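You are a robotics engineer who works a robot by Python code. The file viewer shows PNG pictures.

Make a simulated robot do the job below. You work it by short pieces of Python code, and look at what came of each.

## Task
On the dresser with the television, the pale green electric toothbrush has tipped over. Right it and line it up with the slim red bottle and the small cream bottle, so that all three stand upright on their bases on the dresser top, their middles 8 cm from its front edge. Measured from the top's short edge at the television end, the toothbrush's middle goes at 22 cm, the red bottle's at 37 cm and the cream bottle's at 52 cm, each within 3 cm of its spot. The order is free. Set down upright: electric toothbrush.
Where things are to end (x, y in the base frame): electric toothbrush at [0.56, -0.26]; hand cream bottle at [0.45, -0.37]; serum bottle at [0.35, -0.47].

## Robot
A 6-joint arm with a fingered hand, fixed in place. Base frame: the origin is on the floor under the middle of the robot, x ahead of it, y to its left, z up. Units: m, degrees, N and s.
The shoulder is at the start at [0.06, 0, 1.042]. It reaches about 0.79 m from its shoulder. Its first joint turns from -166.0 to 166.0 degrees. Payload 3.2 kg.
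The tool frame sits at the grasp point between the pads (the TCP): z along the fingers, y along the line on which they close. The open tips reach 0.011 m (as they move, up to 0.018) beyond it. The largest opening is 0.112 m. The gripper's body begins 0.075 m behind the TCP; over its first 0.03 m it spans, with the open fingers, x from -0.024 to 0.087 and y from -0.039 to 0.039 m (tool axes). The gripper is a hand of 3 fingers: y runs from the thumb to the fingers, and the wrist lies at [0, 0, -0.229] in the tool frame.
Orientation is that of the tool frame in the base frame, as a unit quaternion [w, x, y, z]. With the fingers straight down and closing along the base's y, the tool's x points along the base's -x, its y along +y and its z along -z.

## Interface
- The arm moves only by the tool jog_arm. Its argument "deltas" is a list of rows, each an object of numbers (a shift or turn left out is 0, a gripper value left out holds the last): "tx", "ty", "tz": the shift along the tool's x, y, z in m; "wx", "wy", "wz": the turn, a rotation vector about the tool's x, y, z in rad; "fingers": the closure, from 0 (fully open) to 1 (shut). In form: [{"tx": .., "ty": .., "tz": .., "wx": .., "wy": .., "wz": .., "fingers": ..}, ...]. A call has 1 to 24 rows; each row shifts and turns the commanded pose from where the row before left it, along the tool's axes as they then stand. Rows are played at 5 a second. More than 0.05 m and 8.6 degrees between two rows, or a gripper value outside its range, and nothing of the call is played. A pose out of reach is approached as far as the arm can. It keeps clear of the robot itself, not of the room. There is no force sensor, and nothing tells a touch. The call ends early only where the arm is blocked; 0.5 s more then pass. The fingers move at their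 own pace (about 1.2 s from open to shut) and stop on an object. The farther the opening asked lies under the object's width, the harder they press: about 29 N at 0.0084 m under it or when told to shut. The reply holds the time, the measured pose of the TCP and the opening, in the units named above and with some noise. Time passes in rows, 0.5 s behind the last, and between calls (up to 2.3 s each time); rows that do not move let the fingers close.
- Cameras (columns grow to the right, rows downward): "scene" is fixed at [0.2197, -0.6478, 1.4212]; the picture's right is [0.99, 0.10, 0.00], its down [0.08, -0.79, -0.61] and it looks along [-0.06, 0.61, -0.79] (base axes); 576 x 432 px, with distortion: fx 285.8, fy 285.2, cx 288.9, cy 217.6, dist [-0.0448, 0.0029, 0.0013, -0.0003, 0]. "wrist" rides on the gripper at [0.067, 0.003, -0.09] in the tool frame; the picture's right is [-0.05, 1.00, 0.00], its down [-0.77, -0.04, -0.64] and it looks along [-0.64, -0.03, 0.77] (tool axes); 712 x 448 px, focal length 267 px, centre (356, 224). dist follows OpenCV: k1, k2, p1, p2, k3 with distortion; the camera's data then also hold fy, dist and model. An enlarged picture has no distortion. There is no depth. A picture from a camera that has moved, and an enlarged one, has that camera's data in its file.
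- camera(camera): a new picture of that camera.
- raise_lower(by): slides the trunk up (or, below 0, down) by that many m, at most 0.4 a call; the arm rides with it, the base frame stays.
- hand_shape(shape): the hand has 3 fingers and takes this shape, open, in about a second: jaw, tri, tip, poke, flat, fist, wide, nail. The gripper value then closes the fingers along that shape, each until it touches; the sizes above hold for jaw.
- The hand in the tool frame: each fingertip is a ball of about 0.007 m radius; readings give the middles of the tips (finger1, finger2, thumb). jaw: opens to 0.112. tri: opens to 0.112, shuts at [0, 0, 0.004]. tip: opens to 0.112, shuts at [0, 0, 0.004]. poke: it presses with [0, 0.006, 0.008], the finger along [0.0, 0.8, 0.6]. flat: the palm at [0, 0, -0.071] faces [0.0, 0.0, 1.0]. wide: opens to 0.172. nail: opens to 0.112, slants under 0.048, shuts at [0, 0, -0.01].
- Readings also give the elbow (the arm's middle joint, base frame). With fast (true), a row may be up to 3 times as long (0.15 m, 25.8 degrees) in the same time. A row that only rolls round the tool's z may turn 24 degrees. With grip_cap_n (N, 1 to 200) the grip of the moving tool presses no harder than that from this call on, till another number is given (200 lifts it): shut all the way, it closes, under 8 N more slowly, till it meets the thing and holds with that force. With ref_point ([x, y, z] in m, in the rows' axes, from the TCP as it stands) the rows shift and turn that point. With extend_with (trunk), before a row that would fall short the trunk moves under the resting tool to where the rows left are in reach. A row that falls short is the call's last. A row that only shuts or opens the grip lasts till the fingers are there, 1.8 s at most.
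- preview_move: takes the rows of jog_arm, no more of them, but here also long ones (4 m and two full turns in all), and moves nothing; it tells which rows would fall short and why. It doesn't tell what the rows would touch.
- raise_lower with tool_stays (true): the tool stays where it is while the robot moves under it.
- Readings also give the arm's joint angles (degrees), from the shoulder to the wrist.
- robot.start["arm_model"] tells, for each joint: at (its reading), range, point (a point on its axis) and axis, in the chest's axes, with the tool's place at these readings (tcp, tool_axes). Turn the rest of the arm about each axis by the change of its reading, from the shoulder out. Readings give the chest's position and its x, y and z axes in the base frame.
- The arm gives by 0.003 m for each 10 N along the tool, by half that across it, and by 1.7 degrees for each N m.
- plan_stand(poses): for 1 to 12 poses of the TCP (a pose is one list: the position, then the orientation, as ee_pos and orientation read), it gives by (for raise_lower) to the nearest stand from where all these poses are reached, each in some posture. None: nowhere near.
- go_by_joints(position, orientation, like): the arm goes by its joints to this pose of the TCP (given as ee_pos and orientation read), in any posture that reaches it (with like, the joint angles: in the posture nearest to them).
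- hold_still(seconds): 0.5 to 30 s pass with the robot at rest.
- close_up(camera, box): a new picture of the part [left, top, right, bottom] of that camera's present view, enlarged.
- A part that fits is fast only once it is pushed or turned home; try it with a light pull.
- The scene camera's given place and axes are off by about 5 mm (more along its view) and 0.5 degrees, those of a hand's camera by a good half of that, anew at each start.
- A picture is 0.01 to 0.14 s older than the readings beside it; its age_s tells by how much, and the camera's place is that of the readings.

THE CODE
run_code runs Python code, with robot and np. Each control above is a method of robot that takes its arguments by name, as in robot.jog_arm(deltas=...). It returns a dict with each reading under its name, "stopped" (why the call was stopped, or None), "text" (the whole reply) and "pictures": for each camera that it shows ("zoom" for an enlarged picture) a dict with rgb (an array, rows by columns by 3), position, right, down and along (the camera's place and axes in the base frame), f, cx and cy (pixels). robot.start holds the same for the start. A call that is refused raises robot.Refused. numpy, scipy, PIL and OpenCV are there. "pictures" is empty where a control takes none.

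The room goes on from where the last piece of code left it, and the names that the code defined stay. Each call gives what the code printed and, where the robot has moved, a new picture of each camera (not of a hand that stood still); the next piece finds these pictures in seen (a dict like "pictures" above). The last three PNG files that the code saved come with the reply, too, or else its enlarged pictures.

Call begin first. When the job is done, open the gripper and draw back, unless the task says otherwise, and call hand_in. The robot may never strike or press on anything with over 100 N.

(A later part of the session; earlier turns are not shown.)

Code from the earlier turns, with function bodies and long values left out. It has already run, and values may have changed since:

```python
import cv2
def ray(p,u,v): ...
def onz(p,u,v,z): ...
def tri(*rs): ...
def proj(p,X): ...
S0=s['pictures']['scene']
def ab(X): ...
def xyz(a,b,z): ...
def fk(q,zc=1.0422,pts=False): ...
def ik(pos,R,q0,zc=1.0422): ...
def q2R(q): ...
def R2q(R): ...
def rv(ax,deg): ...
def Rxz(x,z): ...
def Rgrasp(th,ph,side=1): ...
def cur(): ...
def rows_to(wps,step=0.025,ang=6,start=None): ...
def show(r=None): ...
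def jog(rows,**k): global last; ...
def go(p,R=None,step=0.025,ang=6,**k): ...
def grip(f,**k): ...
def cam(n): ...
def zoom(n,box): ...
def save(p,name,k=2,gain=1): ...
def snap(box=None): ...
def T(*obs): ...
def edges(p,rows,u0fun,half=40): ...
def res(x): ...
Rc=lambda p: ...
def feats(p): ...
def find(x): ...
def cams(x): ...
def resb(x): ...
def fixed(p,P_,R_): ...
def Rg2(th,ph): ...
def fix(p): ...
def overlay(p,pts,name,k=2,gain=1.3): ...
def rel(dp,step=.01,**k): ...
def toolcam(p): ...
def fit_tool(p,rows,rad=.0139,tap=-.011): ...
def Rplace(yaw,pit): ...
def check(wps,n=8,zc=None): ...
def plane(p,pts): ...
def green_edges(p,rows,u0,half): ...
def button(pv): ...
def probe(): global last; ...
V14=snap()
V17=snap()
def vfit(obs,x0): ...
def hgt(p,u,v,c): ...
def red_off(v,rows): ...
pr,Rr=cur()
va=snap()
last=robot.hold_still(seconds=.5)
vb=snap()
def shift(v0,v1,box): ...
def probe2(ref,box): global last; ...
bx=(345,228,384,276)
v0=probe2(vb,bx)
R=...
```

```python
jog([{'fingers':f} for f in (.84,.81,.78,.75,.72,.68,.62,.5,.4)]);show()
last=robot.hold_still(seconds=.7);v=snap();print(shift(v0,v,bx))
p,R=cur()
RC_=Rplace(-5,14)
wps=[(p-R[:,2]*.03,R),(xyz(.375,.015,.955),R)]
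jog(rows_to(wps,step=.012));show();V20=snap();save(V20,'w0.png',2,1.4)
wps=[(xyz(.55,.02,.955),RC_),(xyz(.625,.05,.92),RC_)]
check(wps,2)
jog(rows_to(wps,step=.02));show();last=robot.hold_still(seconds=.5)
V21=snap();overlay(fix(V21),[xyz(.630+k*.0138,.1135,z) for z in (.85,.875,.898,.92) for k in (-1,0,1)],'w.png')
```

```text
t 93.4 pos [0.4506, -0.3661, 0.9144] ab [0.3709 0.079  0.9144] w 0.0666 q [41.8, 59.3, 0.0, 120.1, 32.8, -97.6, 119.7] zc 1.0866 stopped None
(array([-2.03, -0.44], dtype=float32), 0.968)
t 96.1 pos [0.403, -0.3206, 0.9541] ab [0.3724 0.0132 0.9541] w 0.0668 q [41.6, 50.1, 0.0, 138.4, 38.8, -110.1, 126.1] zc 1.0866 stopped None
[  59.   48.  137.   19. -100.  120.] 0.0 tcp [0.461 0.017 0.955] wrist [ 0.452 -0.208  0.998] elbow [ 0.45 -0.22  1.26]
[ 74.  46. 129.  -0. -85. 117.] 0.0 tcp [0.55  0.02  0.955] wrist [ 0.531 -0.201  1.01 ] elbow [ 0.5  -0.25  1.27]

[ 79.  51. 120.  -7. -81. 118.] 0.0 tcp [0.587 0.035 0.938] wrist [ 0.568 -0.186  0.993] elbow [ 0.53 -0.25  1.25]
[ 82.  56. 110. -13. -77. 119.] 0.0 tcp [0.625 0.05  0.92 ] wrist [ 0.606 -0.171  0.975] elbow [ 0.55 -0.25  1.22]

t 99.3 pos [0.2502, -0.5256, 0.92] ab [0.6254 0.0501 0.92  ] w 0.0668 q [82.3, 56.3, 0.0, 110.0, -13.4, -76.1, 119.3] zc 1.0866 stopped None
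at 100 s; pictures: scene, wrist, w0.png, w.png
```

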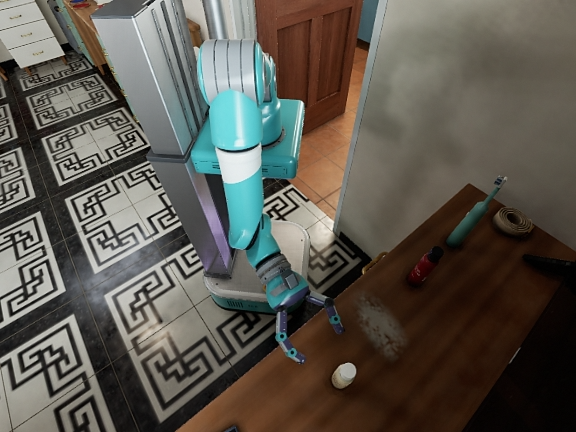

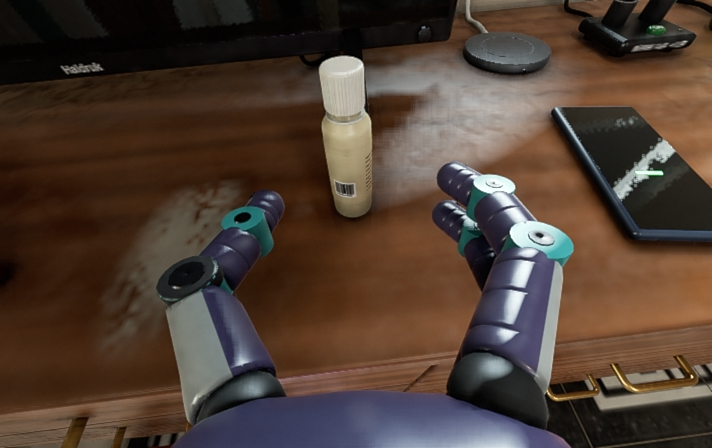

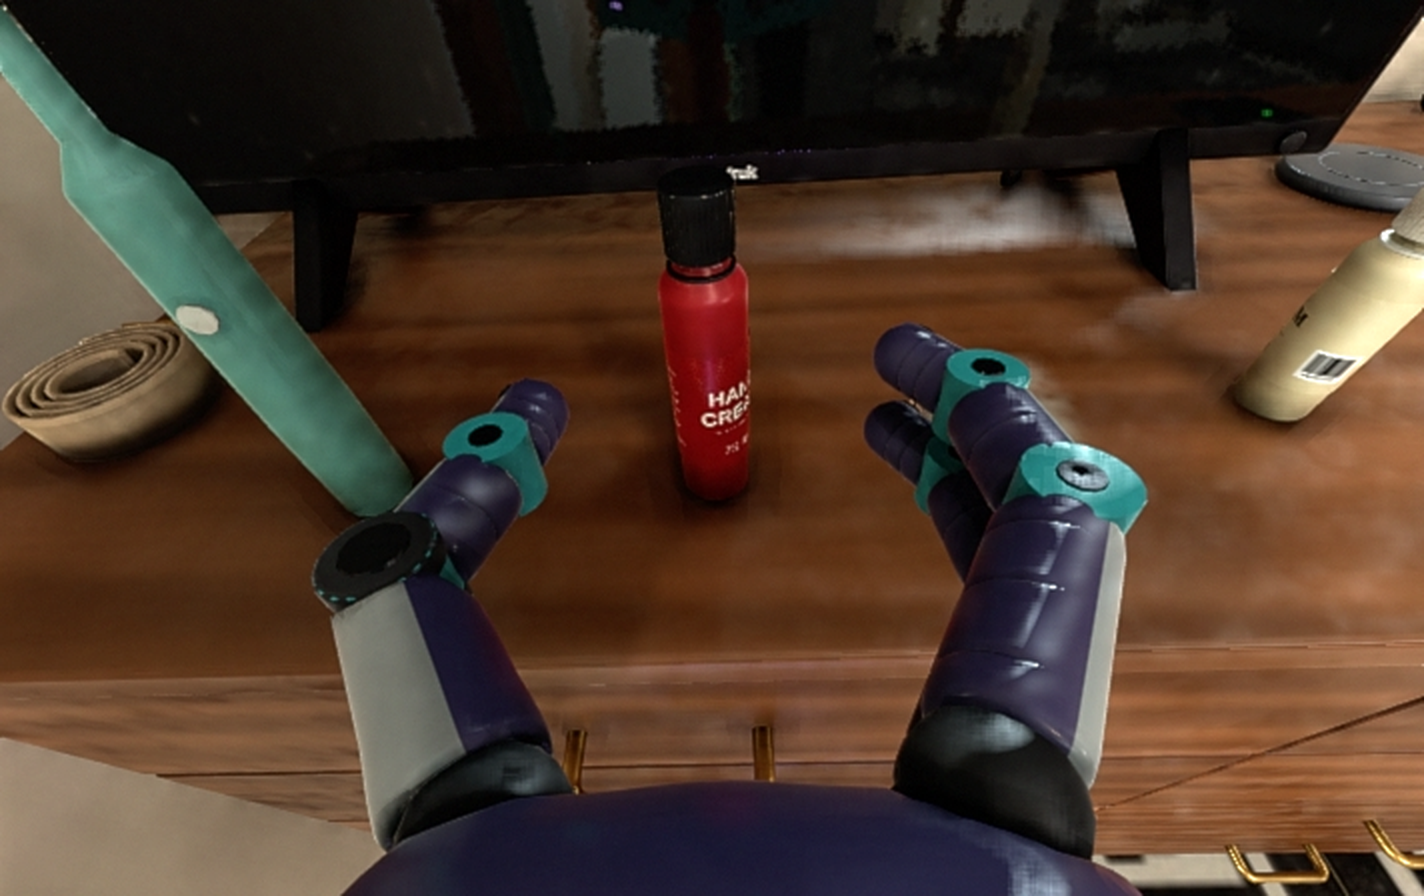

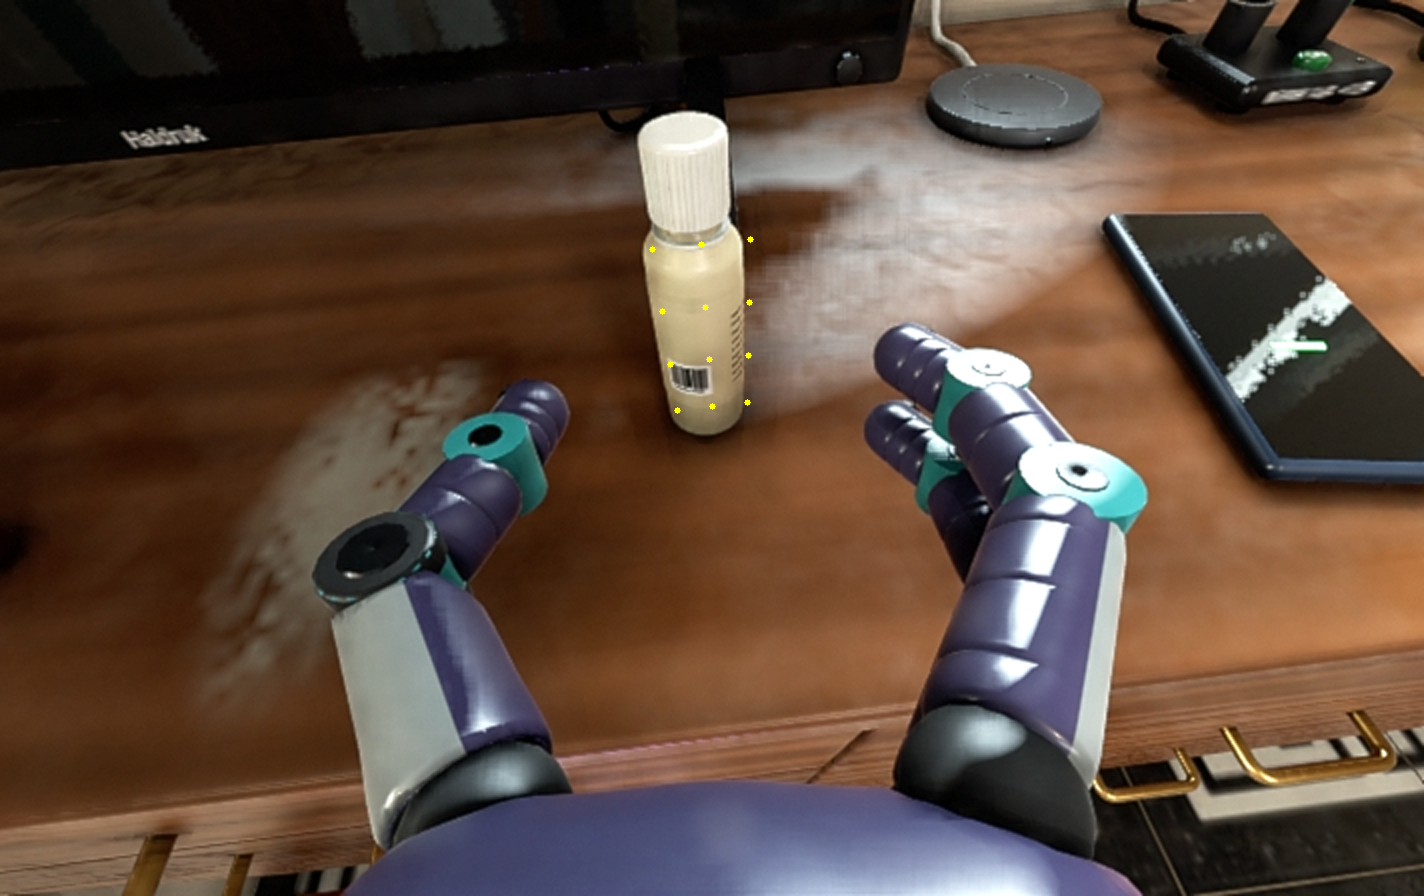

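```python
crm=vfit([(V21,[(645,265),(668,410),(743,255),(744,410)]),(V20,[(1236,390),(1345,262),(1310,412),(1424,305)]),(V17,[(1222,452),(1372,298),(1305,485),(1424,375)])],[.625,.113,.016])
print('rim',ab(onz(fix(V21),353,217.5,.8495)),'shoulder',hgt(V21,694,250,crm))
RC_=Rplace(-5,12)
GC=xyz(.6275,crm[1],.899)
go(GC-RC_[:,2]*.025,RC_,step=.012);last=robot.hold_still(seconds=.5)
p,R=cur();d_=R.T@(GC-p);print(d_)
jog([{'tx':float(d_[0]/2),'ty':float(d_[1]/2),'tz':float((d_[2]-.003)/2)}]*2+[{'fingers':.55}]);show();last=robot.hold_still(seconds=.5)
v=snap();p,R=cur();print('axis in tool',R.T@(xyz(.6275,crm[1],p[2])-p))
overlay(fix(v),[xyz(.6275+k*.0138,crm[1],z) for z in (.85,.875,.898,.92) for k in (-1,0,1)],'w.png')
Z=zoom('scene',[290,325,390,405]);save(Z,'s.png',2,1.2)
```

```text
[0.6277 0.1144 0.0133] [ 0.9  1.4  0.9  1.4 -1.3  0.3  0.7  0.3 -1.6  0.5  0.3 -3.8]
rim [0.6265 0.1    0.8495] shoulder 0.917476481790824
t 100.9 pos [0.2793, -0.5558, 0.9054] ab [0.6261 0.092  0.9054] w 0.0668 q [78.9, 62.7, 0.0, 99.3, -11.8, -73.3, 120.1] zc 1.0866 stopped None
   err mm [ 0.9 -2.   1.2] deg [-0.01  0.09 -0.1 ]
[-0.0013 -0.001   0.0233]
t 103.5 pos [0.29, -0.5691, 0.9015] ab [0.628  0.109  0.9015] w 0.0501 q [77.6, 64.9, 0.0, 94.2, -12.2, -70.1, 120.2] zc 1.0866 stopped None
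axis in tool [ 0.0011 -0.0009  0.0051]
at 104 s; pictures: scene, wrist, w.png, s.png
```

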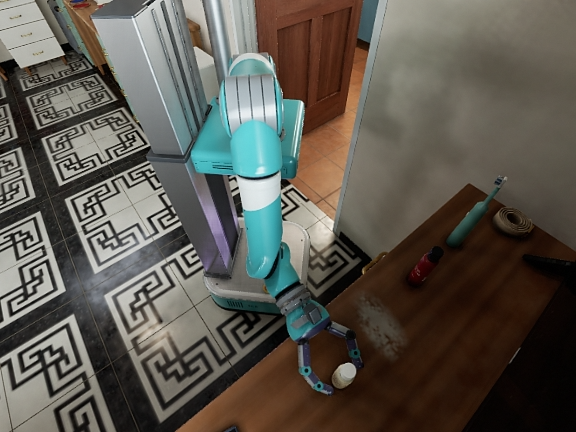

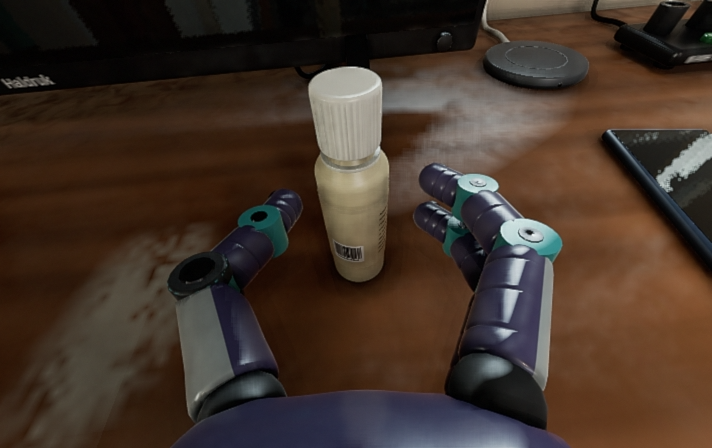

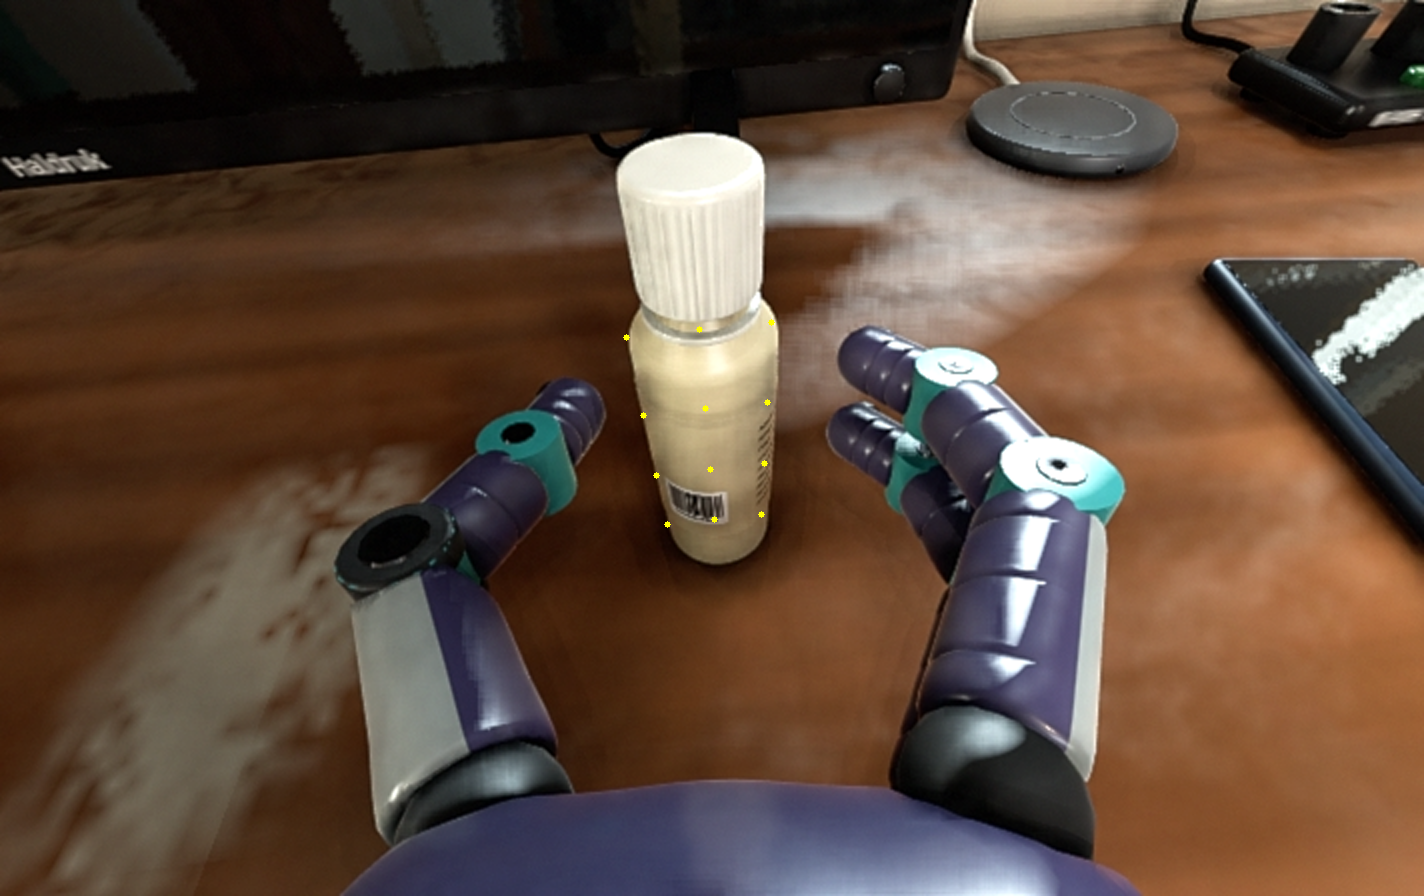

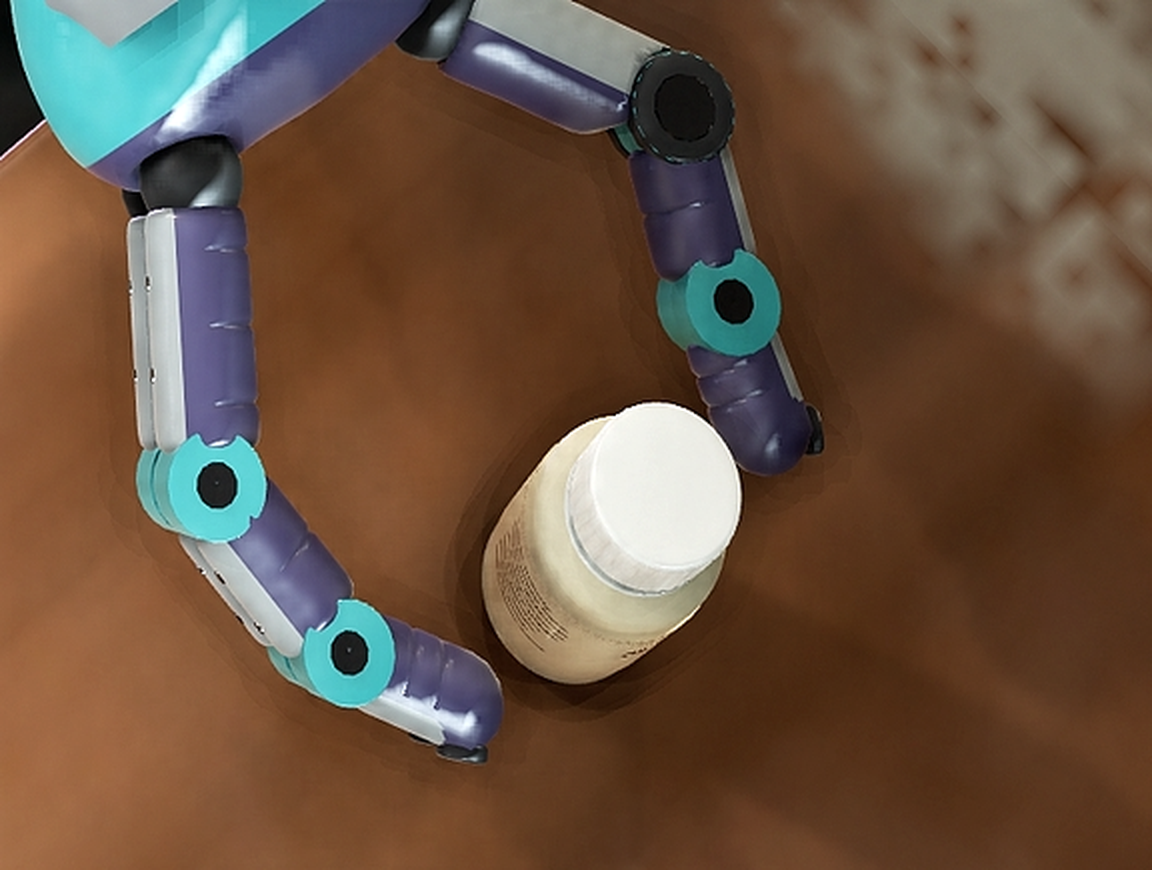

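```python
jog([{'tx':-.003,'tz':.0015,'ty':-.0005,'fingers':.63},{'fingers':.69}])
grip(1.0,grip_cap_n=15);last=robot.hold_still(seconds=.5);show()
pr,Rr=cur();va=snap()
rel([0,0,.02],.006);last=robot.hold_still(seconds=.5)
vb=snap();save(va,'w0.png',2,1.2);save(vb,'w1.png',2,1.2)
bx=(338,232,378,270);print(shift(va,vb,bx))
```

```text
t 106.5 pos [0.2926, -0.571, 0.8971] ab [0.6275 0.1121 0.8971] w 0.0211 q [77.4, 65.7, 0.0, 93.3, -12.1, -70.0, 120.2] zc 1.0866 stopped None
[[0.0097, 0.0173, 0.004], [-0.0102, 0.0166, 0.0055], [-0.0006, -0.0183, 0.003]]
t 107.0 pos [0.2926, -0.571, 0.8971] ab [0.6275 0.1121 0.8971] w 0.0211 q [77.4, 65.7, 0.0, 93.3, -12.1, -70.0, 120.2] zc 1.0866 stopped None
t 108.2 pos [0.29, -0.5701, 0.915] ab [0.6287 0.1097 0.915 ] w 0.0211 q [77.6, 62.3, 0.0, 95.5, -13.1, -68.7, 120.6] zc 1.0866 stopped None
(array([-0.04, -0.13], dtype=float32), 0.939)
at 109 s; pictures: scene, wrist, w0.png, w1.png
```

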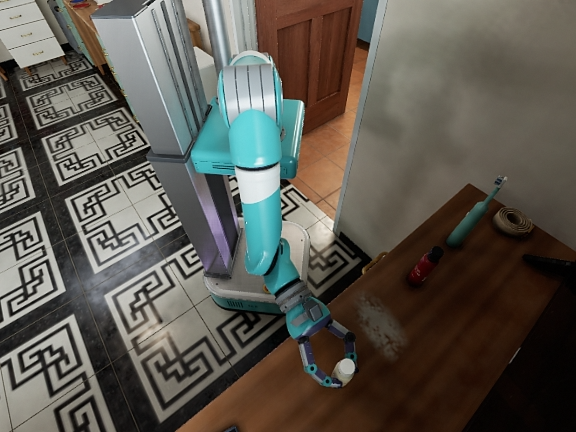

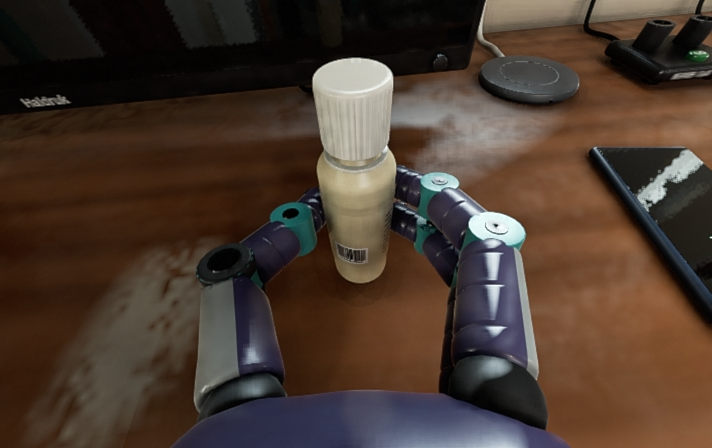

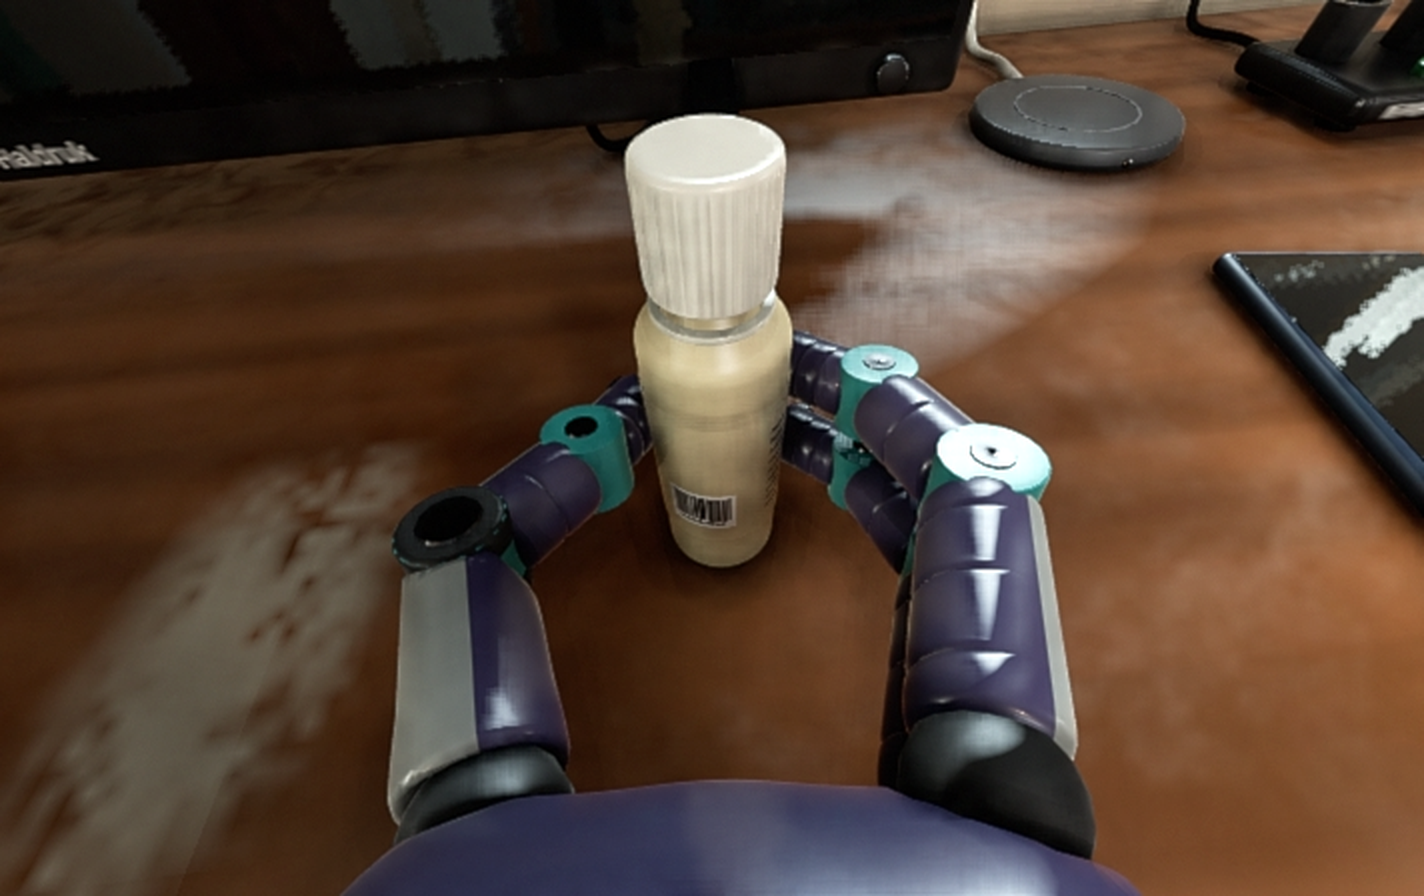

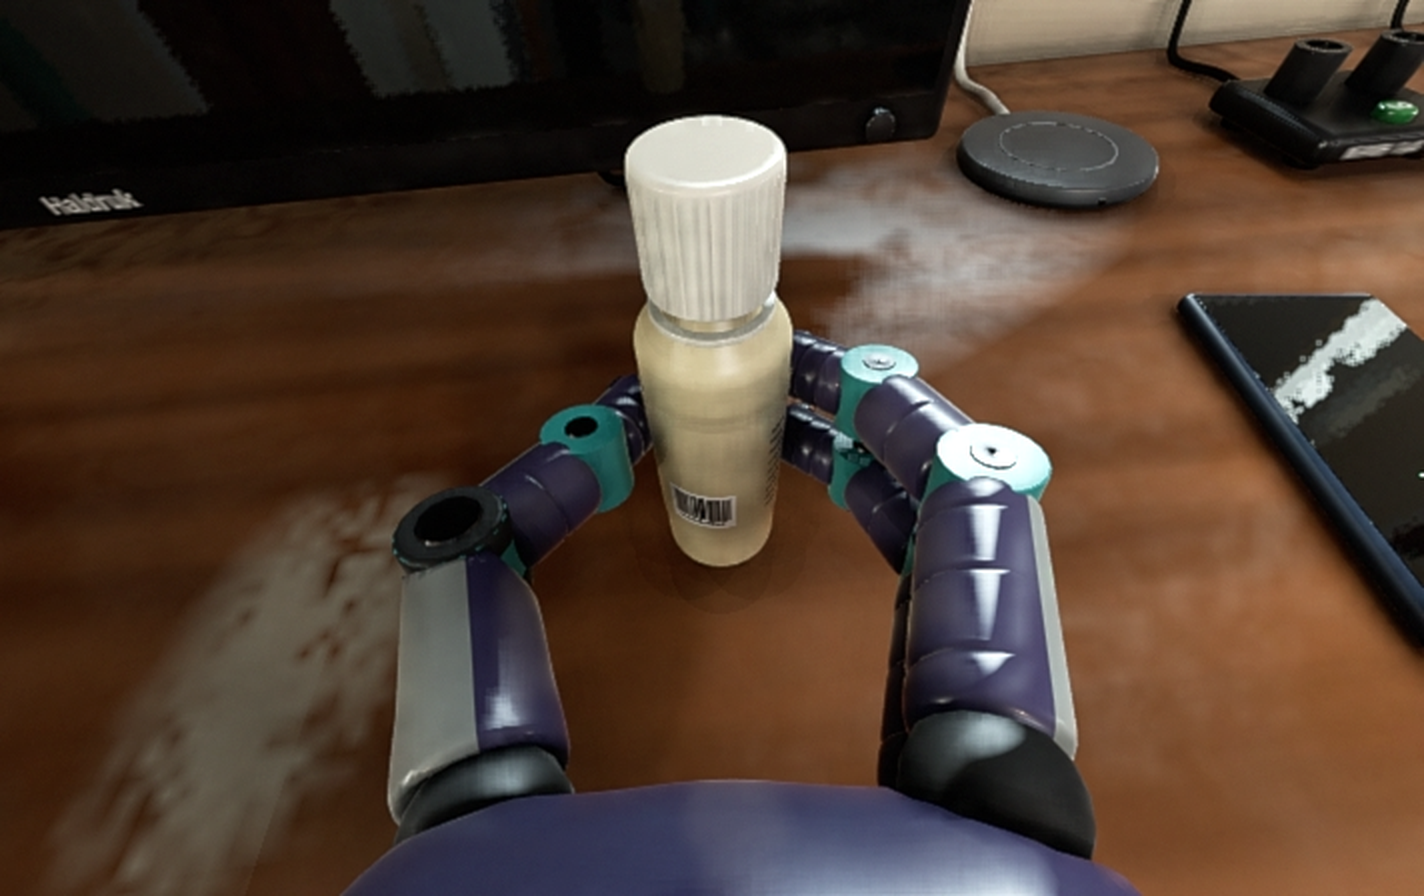

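```python
p,R=cur()
jog(rows_to([(xyz(.52,.078,.917),R),(xyz(.52,.078,.901),R)],step=.012));show()
v0=probe2(vb,bx)
for i in range(6):
    p,R=cur();jog(rows_to([(p-[0,0,.0012],R)]));v=probe2(v0,bx)
    sh=shift(v0,v,bx)
    if sh is None or np.abs(sh[0]).max()>.12 or last['ee_pos'][2]<pr[2]-.002: break
```

```text
t 111.4 pos [0.3458, -0.4711, 0.9032] ab [0.5192 0.0791 0.9032] w 0.0212 q [64.4, 59.4, 0.0, 114.9, 10.3, -85.9, 116.4] zc 1.0866 stopped None
z [0.3458, -0.4712, 0.9035] pitch -12.04 shift (array([-0.97,  0.78], dtype=float32), 0.939) 0.0212
z [0.346, -0.47, 0.9025] pitch -12.04 shift (array([-0.01, -0.03], dtype=float32), 0.994) 0.0212
z [0.3463, -0.4711, 0.9009] pitch -12.08 shift (array([-0.02, -0.03], dtype=float32), 0.994) 0.0212
z [0.3458, -0.4709, 0.9002] pitch -12.08 shift (array([-0.04, -0.02], dtype=float32), 0.991) 0.0212
z [0.3443, -0.4695, 0.8984] pitch -12.08 shift (array([-0.05, -0.  ], dtype=float32), 0.987) 0.0212
z [0.3452, -0.4704, 0.8977] pitch -12.08 shift (array([-0.04, -0.01], dtype=float32), 0.985) 0.0212
z [0.3454, -0.4707, 0.8956] pitch -12.14 shift (array([-0.2 , -0.46], dtype=float32), 0.876) 0.0209
at 118 s; pictures: scene, wrist
```

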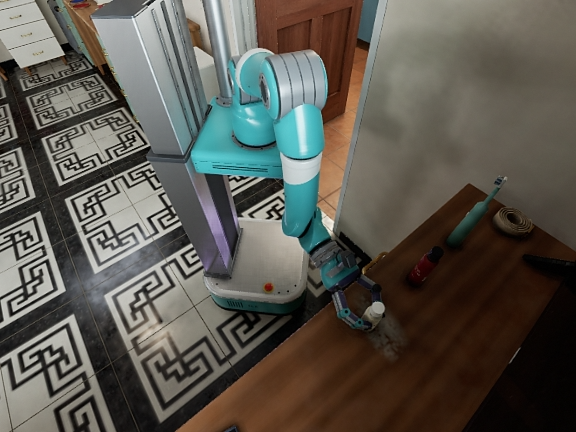

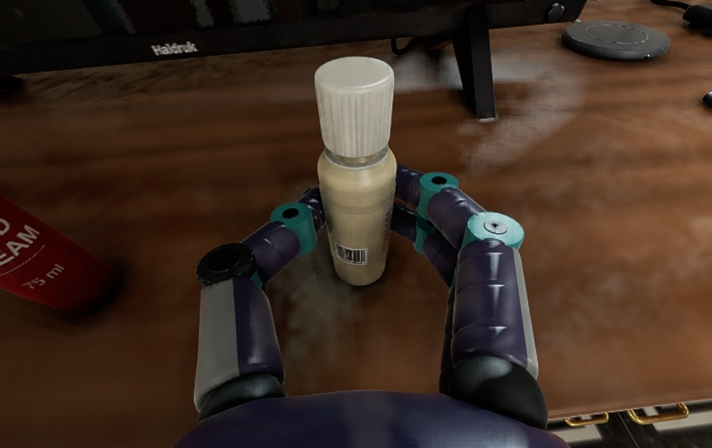

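```python
jog([{'fingers':f} for f in (.86,.83,.80,.77,.74,.71,.67,.62,.5,.4)]);show()
last=robot.hold_still(seconds=.7);v=snap();print(shift(v0,v,bx))
p,R=cur()
jog(rows_to([(p-R[:,2]*.035,R),(xyz(.515,.0,.96),R)],step=.012));show()
last=robot.hold_still(seconds=.5);V22=snap();save(V22,'w0.png',2,1.3)
wps=[(xyz(.50,-.01,1.02),Rplace(-5,12)),(xyz(.37,-.02,1.05),Rplace(-5,14))]
rows=rows_to(wps,step=.02);print(robot.preview_move(deltas=rows)['text']);check(wps,2)
```

```text
t 121.9 pos [0.3453, -0.4707, 0.8956] ab [0.5193 0.0785 0.8956] w 0.0659 q [64.6, 60.5, 0.0, 114.4, 10.5, -86.7, 116.5] zc 1.0866 stopped None
(array([-0.8 , -0.46], dtype=float32), 0.821)
t 125.0 pos [0.2929, -0.4127, 0.9611] ab [0.5153 0.0004 0.9611] w 0.0661 q [69.6, 45.0, 0.0, 137.1, 9.6, -95.7, 118.1] zc 1.0866 stopped None
would fall short: row 7, 8, 9, 11 (row 7: joint 3 at its end (1 is at the shoulder); short by 0.009 m and 0.0 degrees; the last pose is in reach with the trunk moved by -0.05 m; with extend_with the robot looks for a place from which the rows are in reach)
fingertips at the last pose, as now bent (base frame): [[0.354, -0.326, 1.058], [0.352, -0.323, 1.039], [0.415, -0.272, 1.049]]
[ 69.  38. 141.   9. -91. 118.] 0.0 tcp [ 0.507 -0.005  0.99 ] wrist [ 0.488 -0.227  1.038] elbow [ 0.47 -0.26  1.3 ]
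[ 67.  31. 143.   7. -86. 117.] 0.0 tcp [ 0.5  -0.01  1.02] wrist [ 0.481 -0.233  1.068] elbow [ 0.46 -0.29  1.32]

[ 52.  25. 148.  21. -83. 114.] 0.0 tcp [ 0.435 -0.015  1.035] wrist [ 0.416 -0.237  1.087] elbow [ 0.41 -0.3   1.34]
[ 35.  20. 148.  37. -76. 108.] 0.0 tcp [ 0.37 -0.02  1.05] wrist [ 0.351 -0.241  1.105] elbow [ 0.37 -0.33  1.35]
at 126 s; pictures: scene, wrist, w0.png
```

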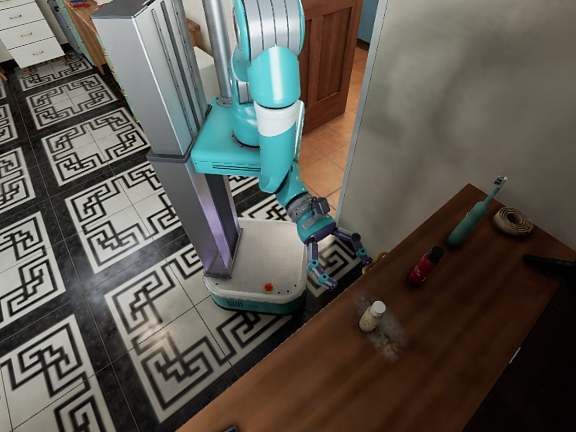

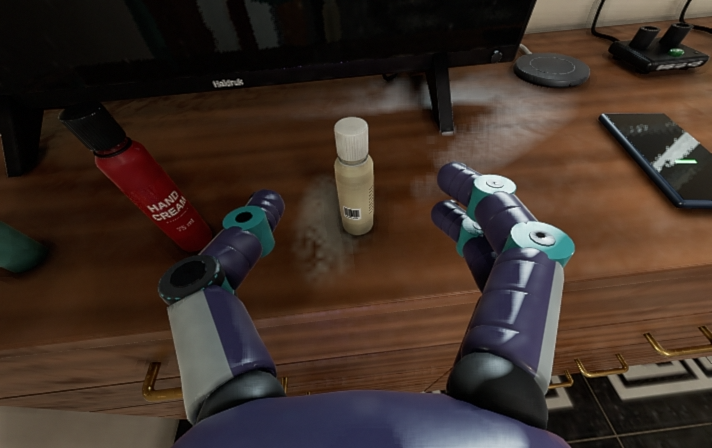

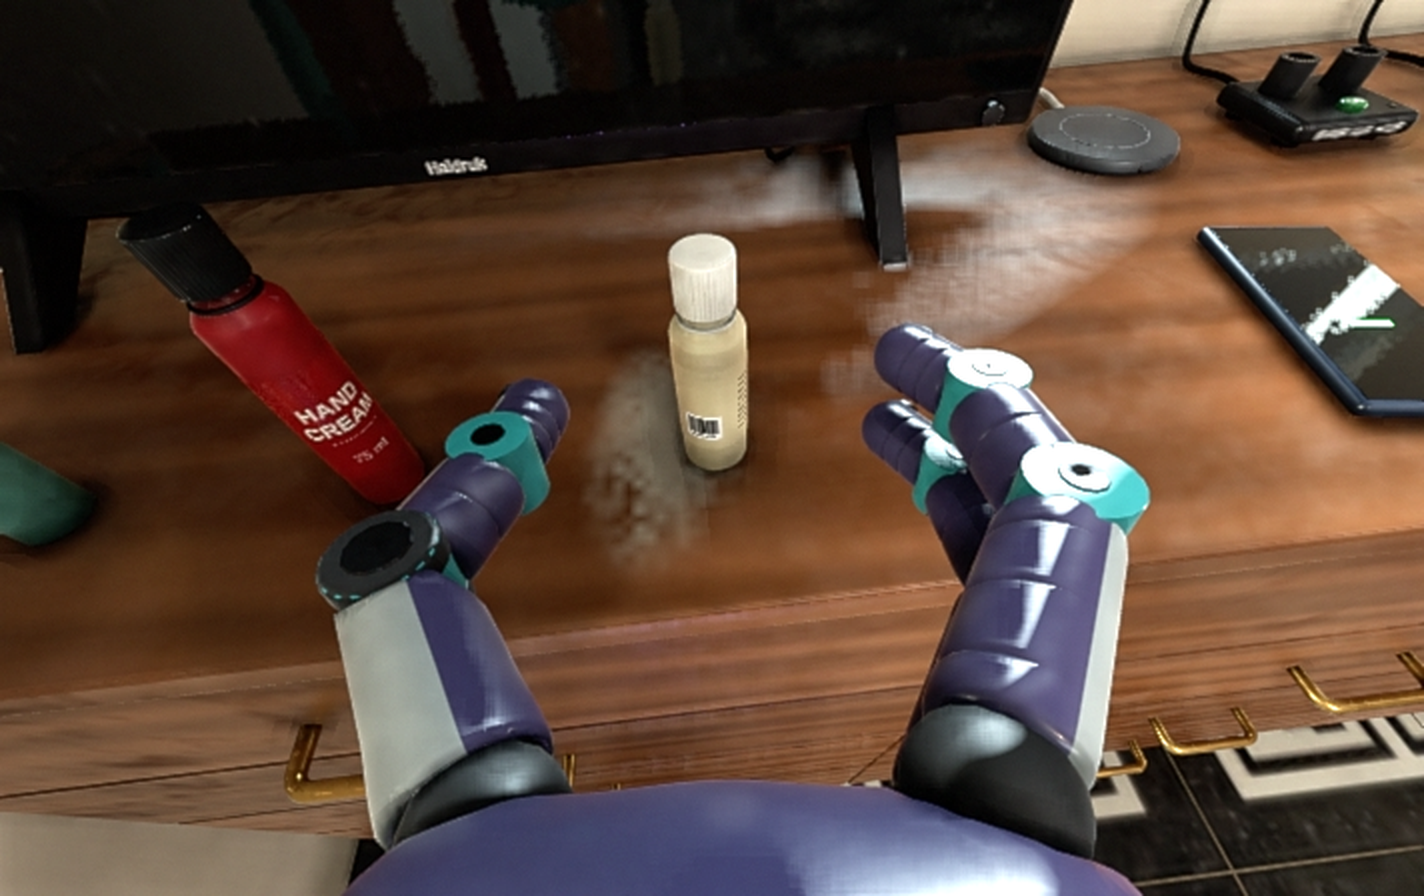

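```python
rows=rows_to([(xyz(.515,-.005,1.13),Rplace(-8,20))],step=.02);t_=robot.preview_move(deltas=rows)['text'];print(t_)
if t_.startswith('every'): jog(rows)
grip(0);last=robot.hold_still(seconds=4)
V23=snap();save(V23,'w.png',2,1.3)
for n,o,x0 in [('brush',[(V20,[(70,205),(350,510),(170,165),(412,472)]),(V14,[(678,220),(697,485),(756,220),(760,485)]),(V22,[(0,444),(90,492),(0,536),(25,545)])],[.22,.08,.014]),
  ('red',[(V20,[(660,295),(683,478),(748,290),(749,475)]),(V22,[(194,330),(360,492),(280,288),(424,460)])],[.37,.08,.014]),
  ('cream',[(V22,[(669,340),(686,448),(746,335),(747,448)])],[.52,.08,.014])]:
    if n!='cream': x_=vfit(o,x0)
    else:
        x_=ab(onz(fix(V22),358.5,235.5,.8495))+[0,.0135,0]
    print(n,x_[:2],xyz(x_[0],x_[1],0)[:2])
print('front edge',ab(onz(fix(V22),300,314,.8495)),ab(onz(fix(V22),20,347,.8495)))
Z=zoom('scene',[340,165,560,345]);save(Z,'s.png',2,1.4)
Sf=cam('scene')
print('belt/TV diff',np.abs(Sf['rgb'].astype(int)-S0['rgb'])[212:275,512:574].mean())
```

```text
every row is in reach
fingertips at the last pose, as now bent (base frame): [[0.261, -0.438, 1.137], [0.257, -0.434, 1.118], [0.323, -0.387, 1.128]]
t 128.7 pos [0.2862, -0.4097, 1.1277] ab [ 0.518  -0.0064  1.1277] w 0.1106 q [67.9, 4.5, 0.0, 133.8, -19.2, -35.9, 119.1] zc 1.0866 stopped None
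[[0.0108, 0.0619, 0.0045], [-0.01, 0.0621, 0.0034], [0.0007, -0.0625, 0.0035]]
[0.2191 0.0793 0.0136] [-0.8  0.3 -2.6  1.  -1.5  0.9 -1.4  1.   0.5  1.6  0.9  0.1]
brush [0.2191 0.0793] [ 0.5581 -0.259 ]
[0.3695 0.0821 0.014 ] [-0.2  0.6 -0.1  0.5 -0.2 -0.3 -1.3  0.9]
red [0.3695 0.0821] [ 0.4538 -0.3674]
cream [0.519  0.0781] [ 0.3453 -0.4702]
front edge [ 0.4685 -0.0007  0.8495] [ 0.2671 -0.0013  0.8495]
belt/TV diff 2.207373271889401
at 133 s; pictures: scene, wrist, w.png, s.png
```

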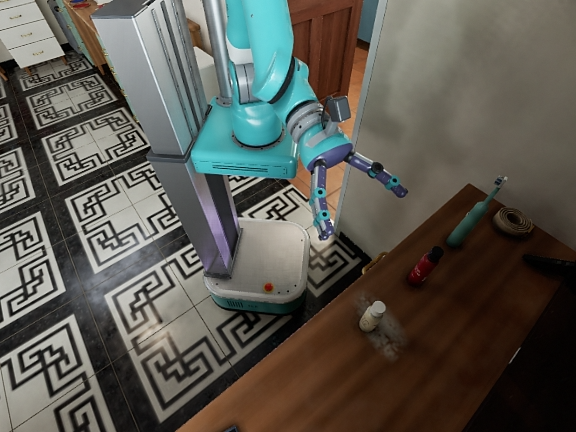

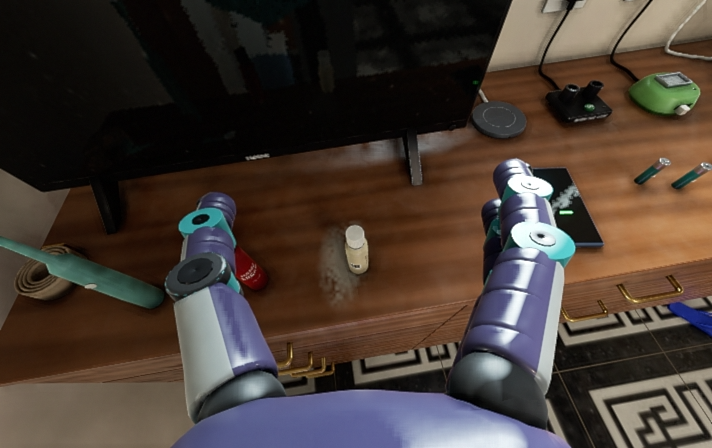

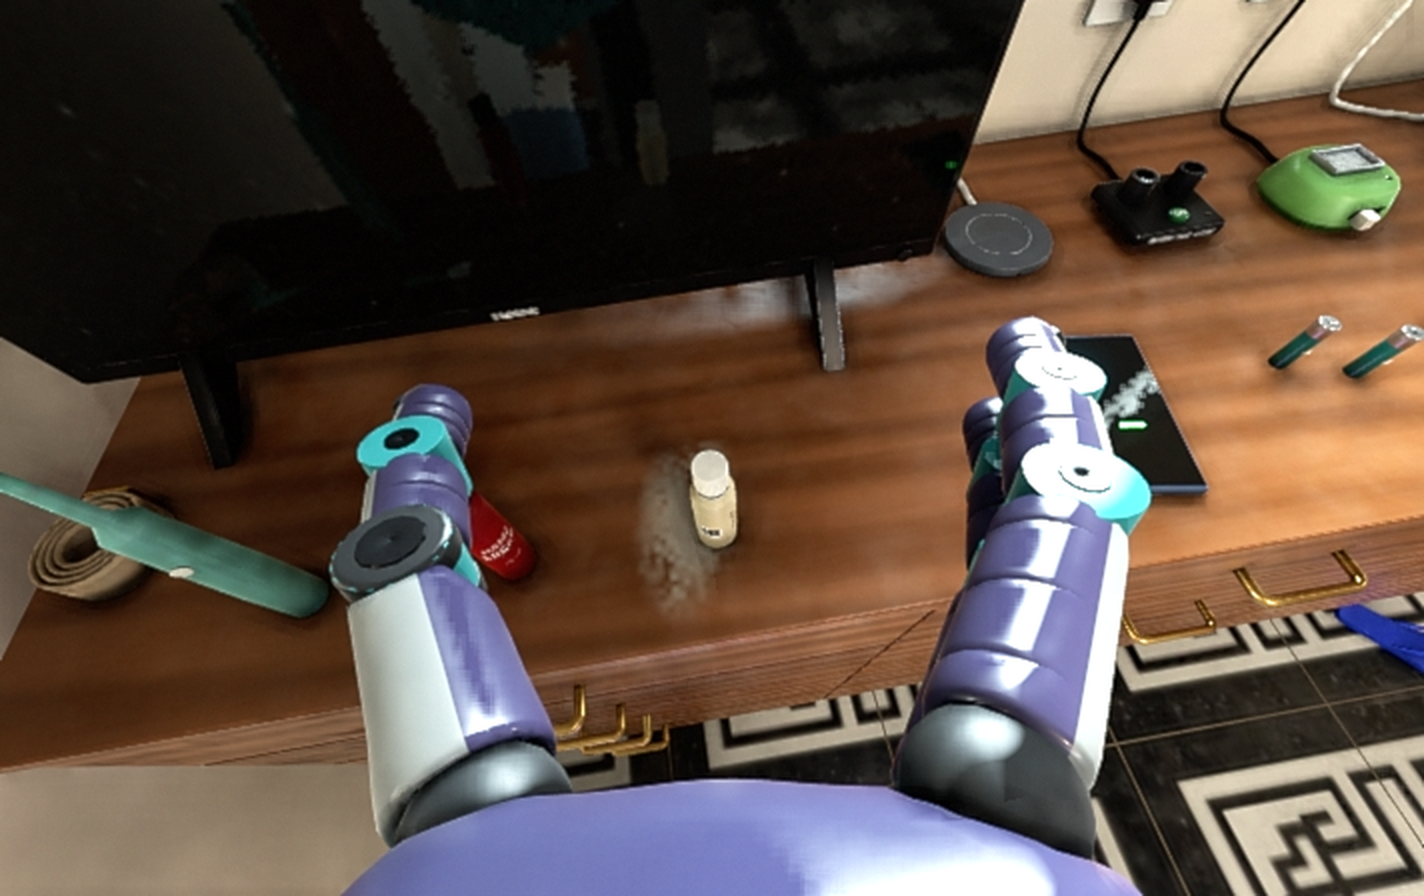

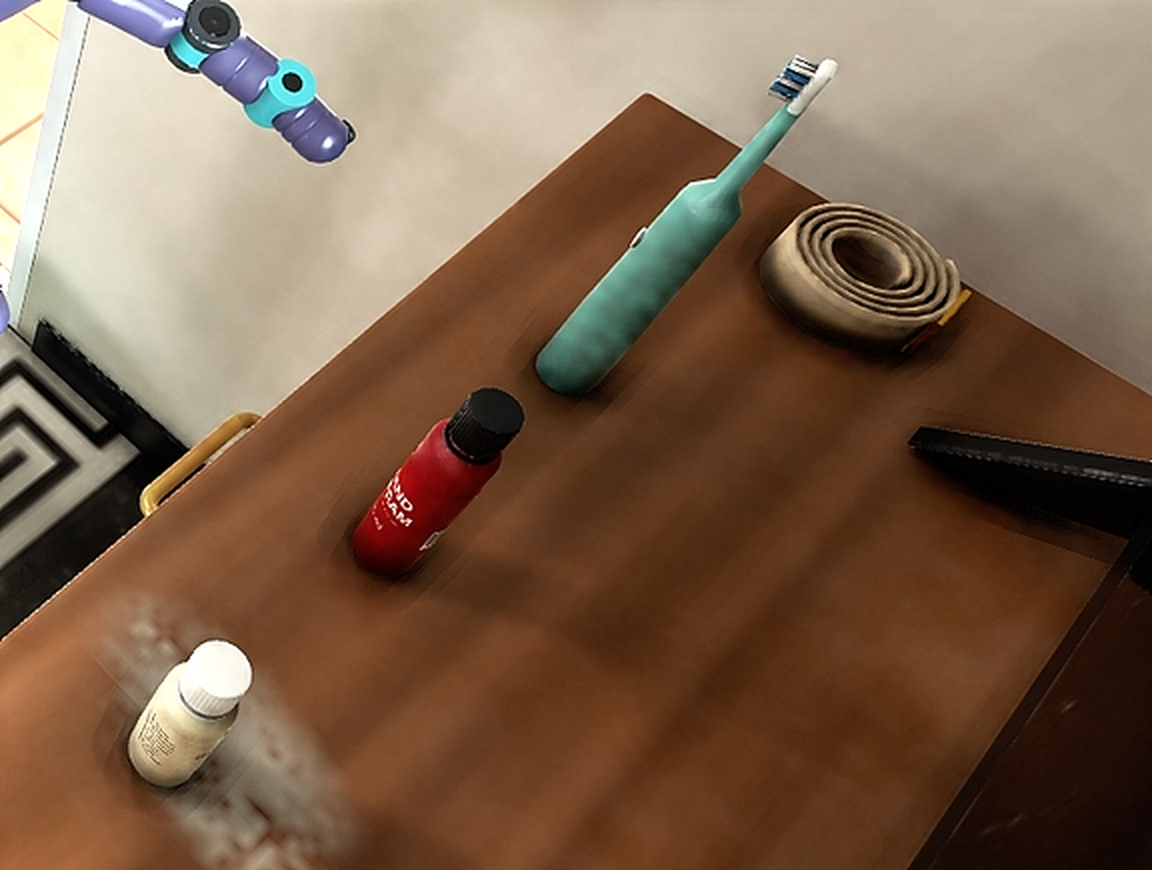

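Request:
hand_in()

```text
Handed in.
```

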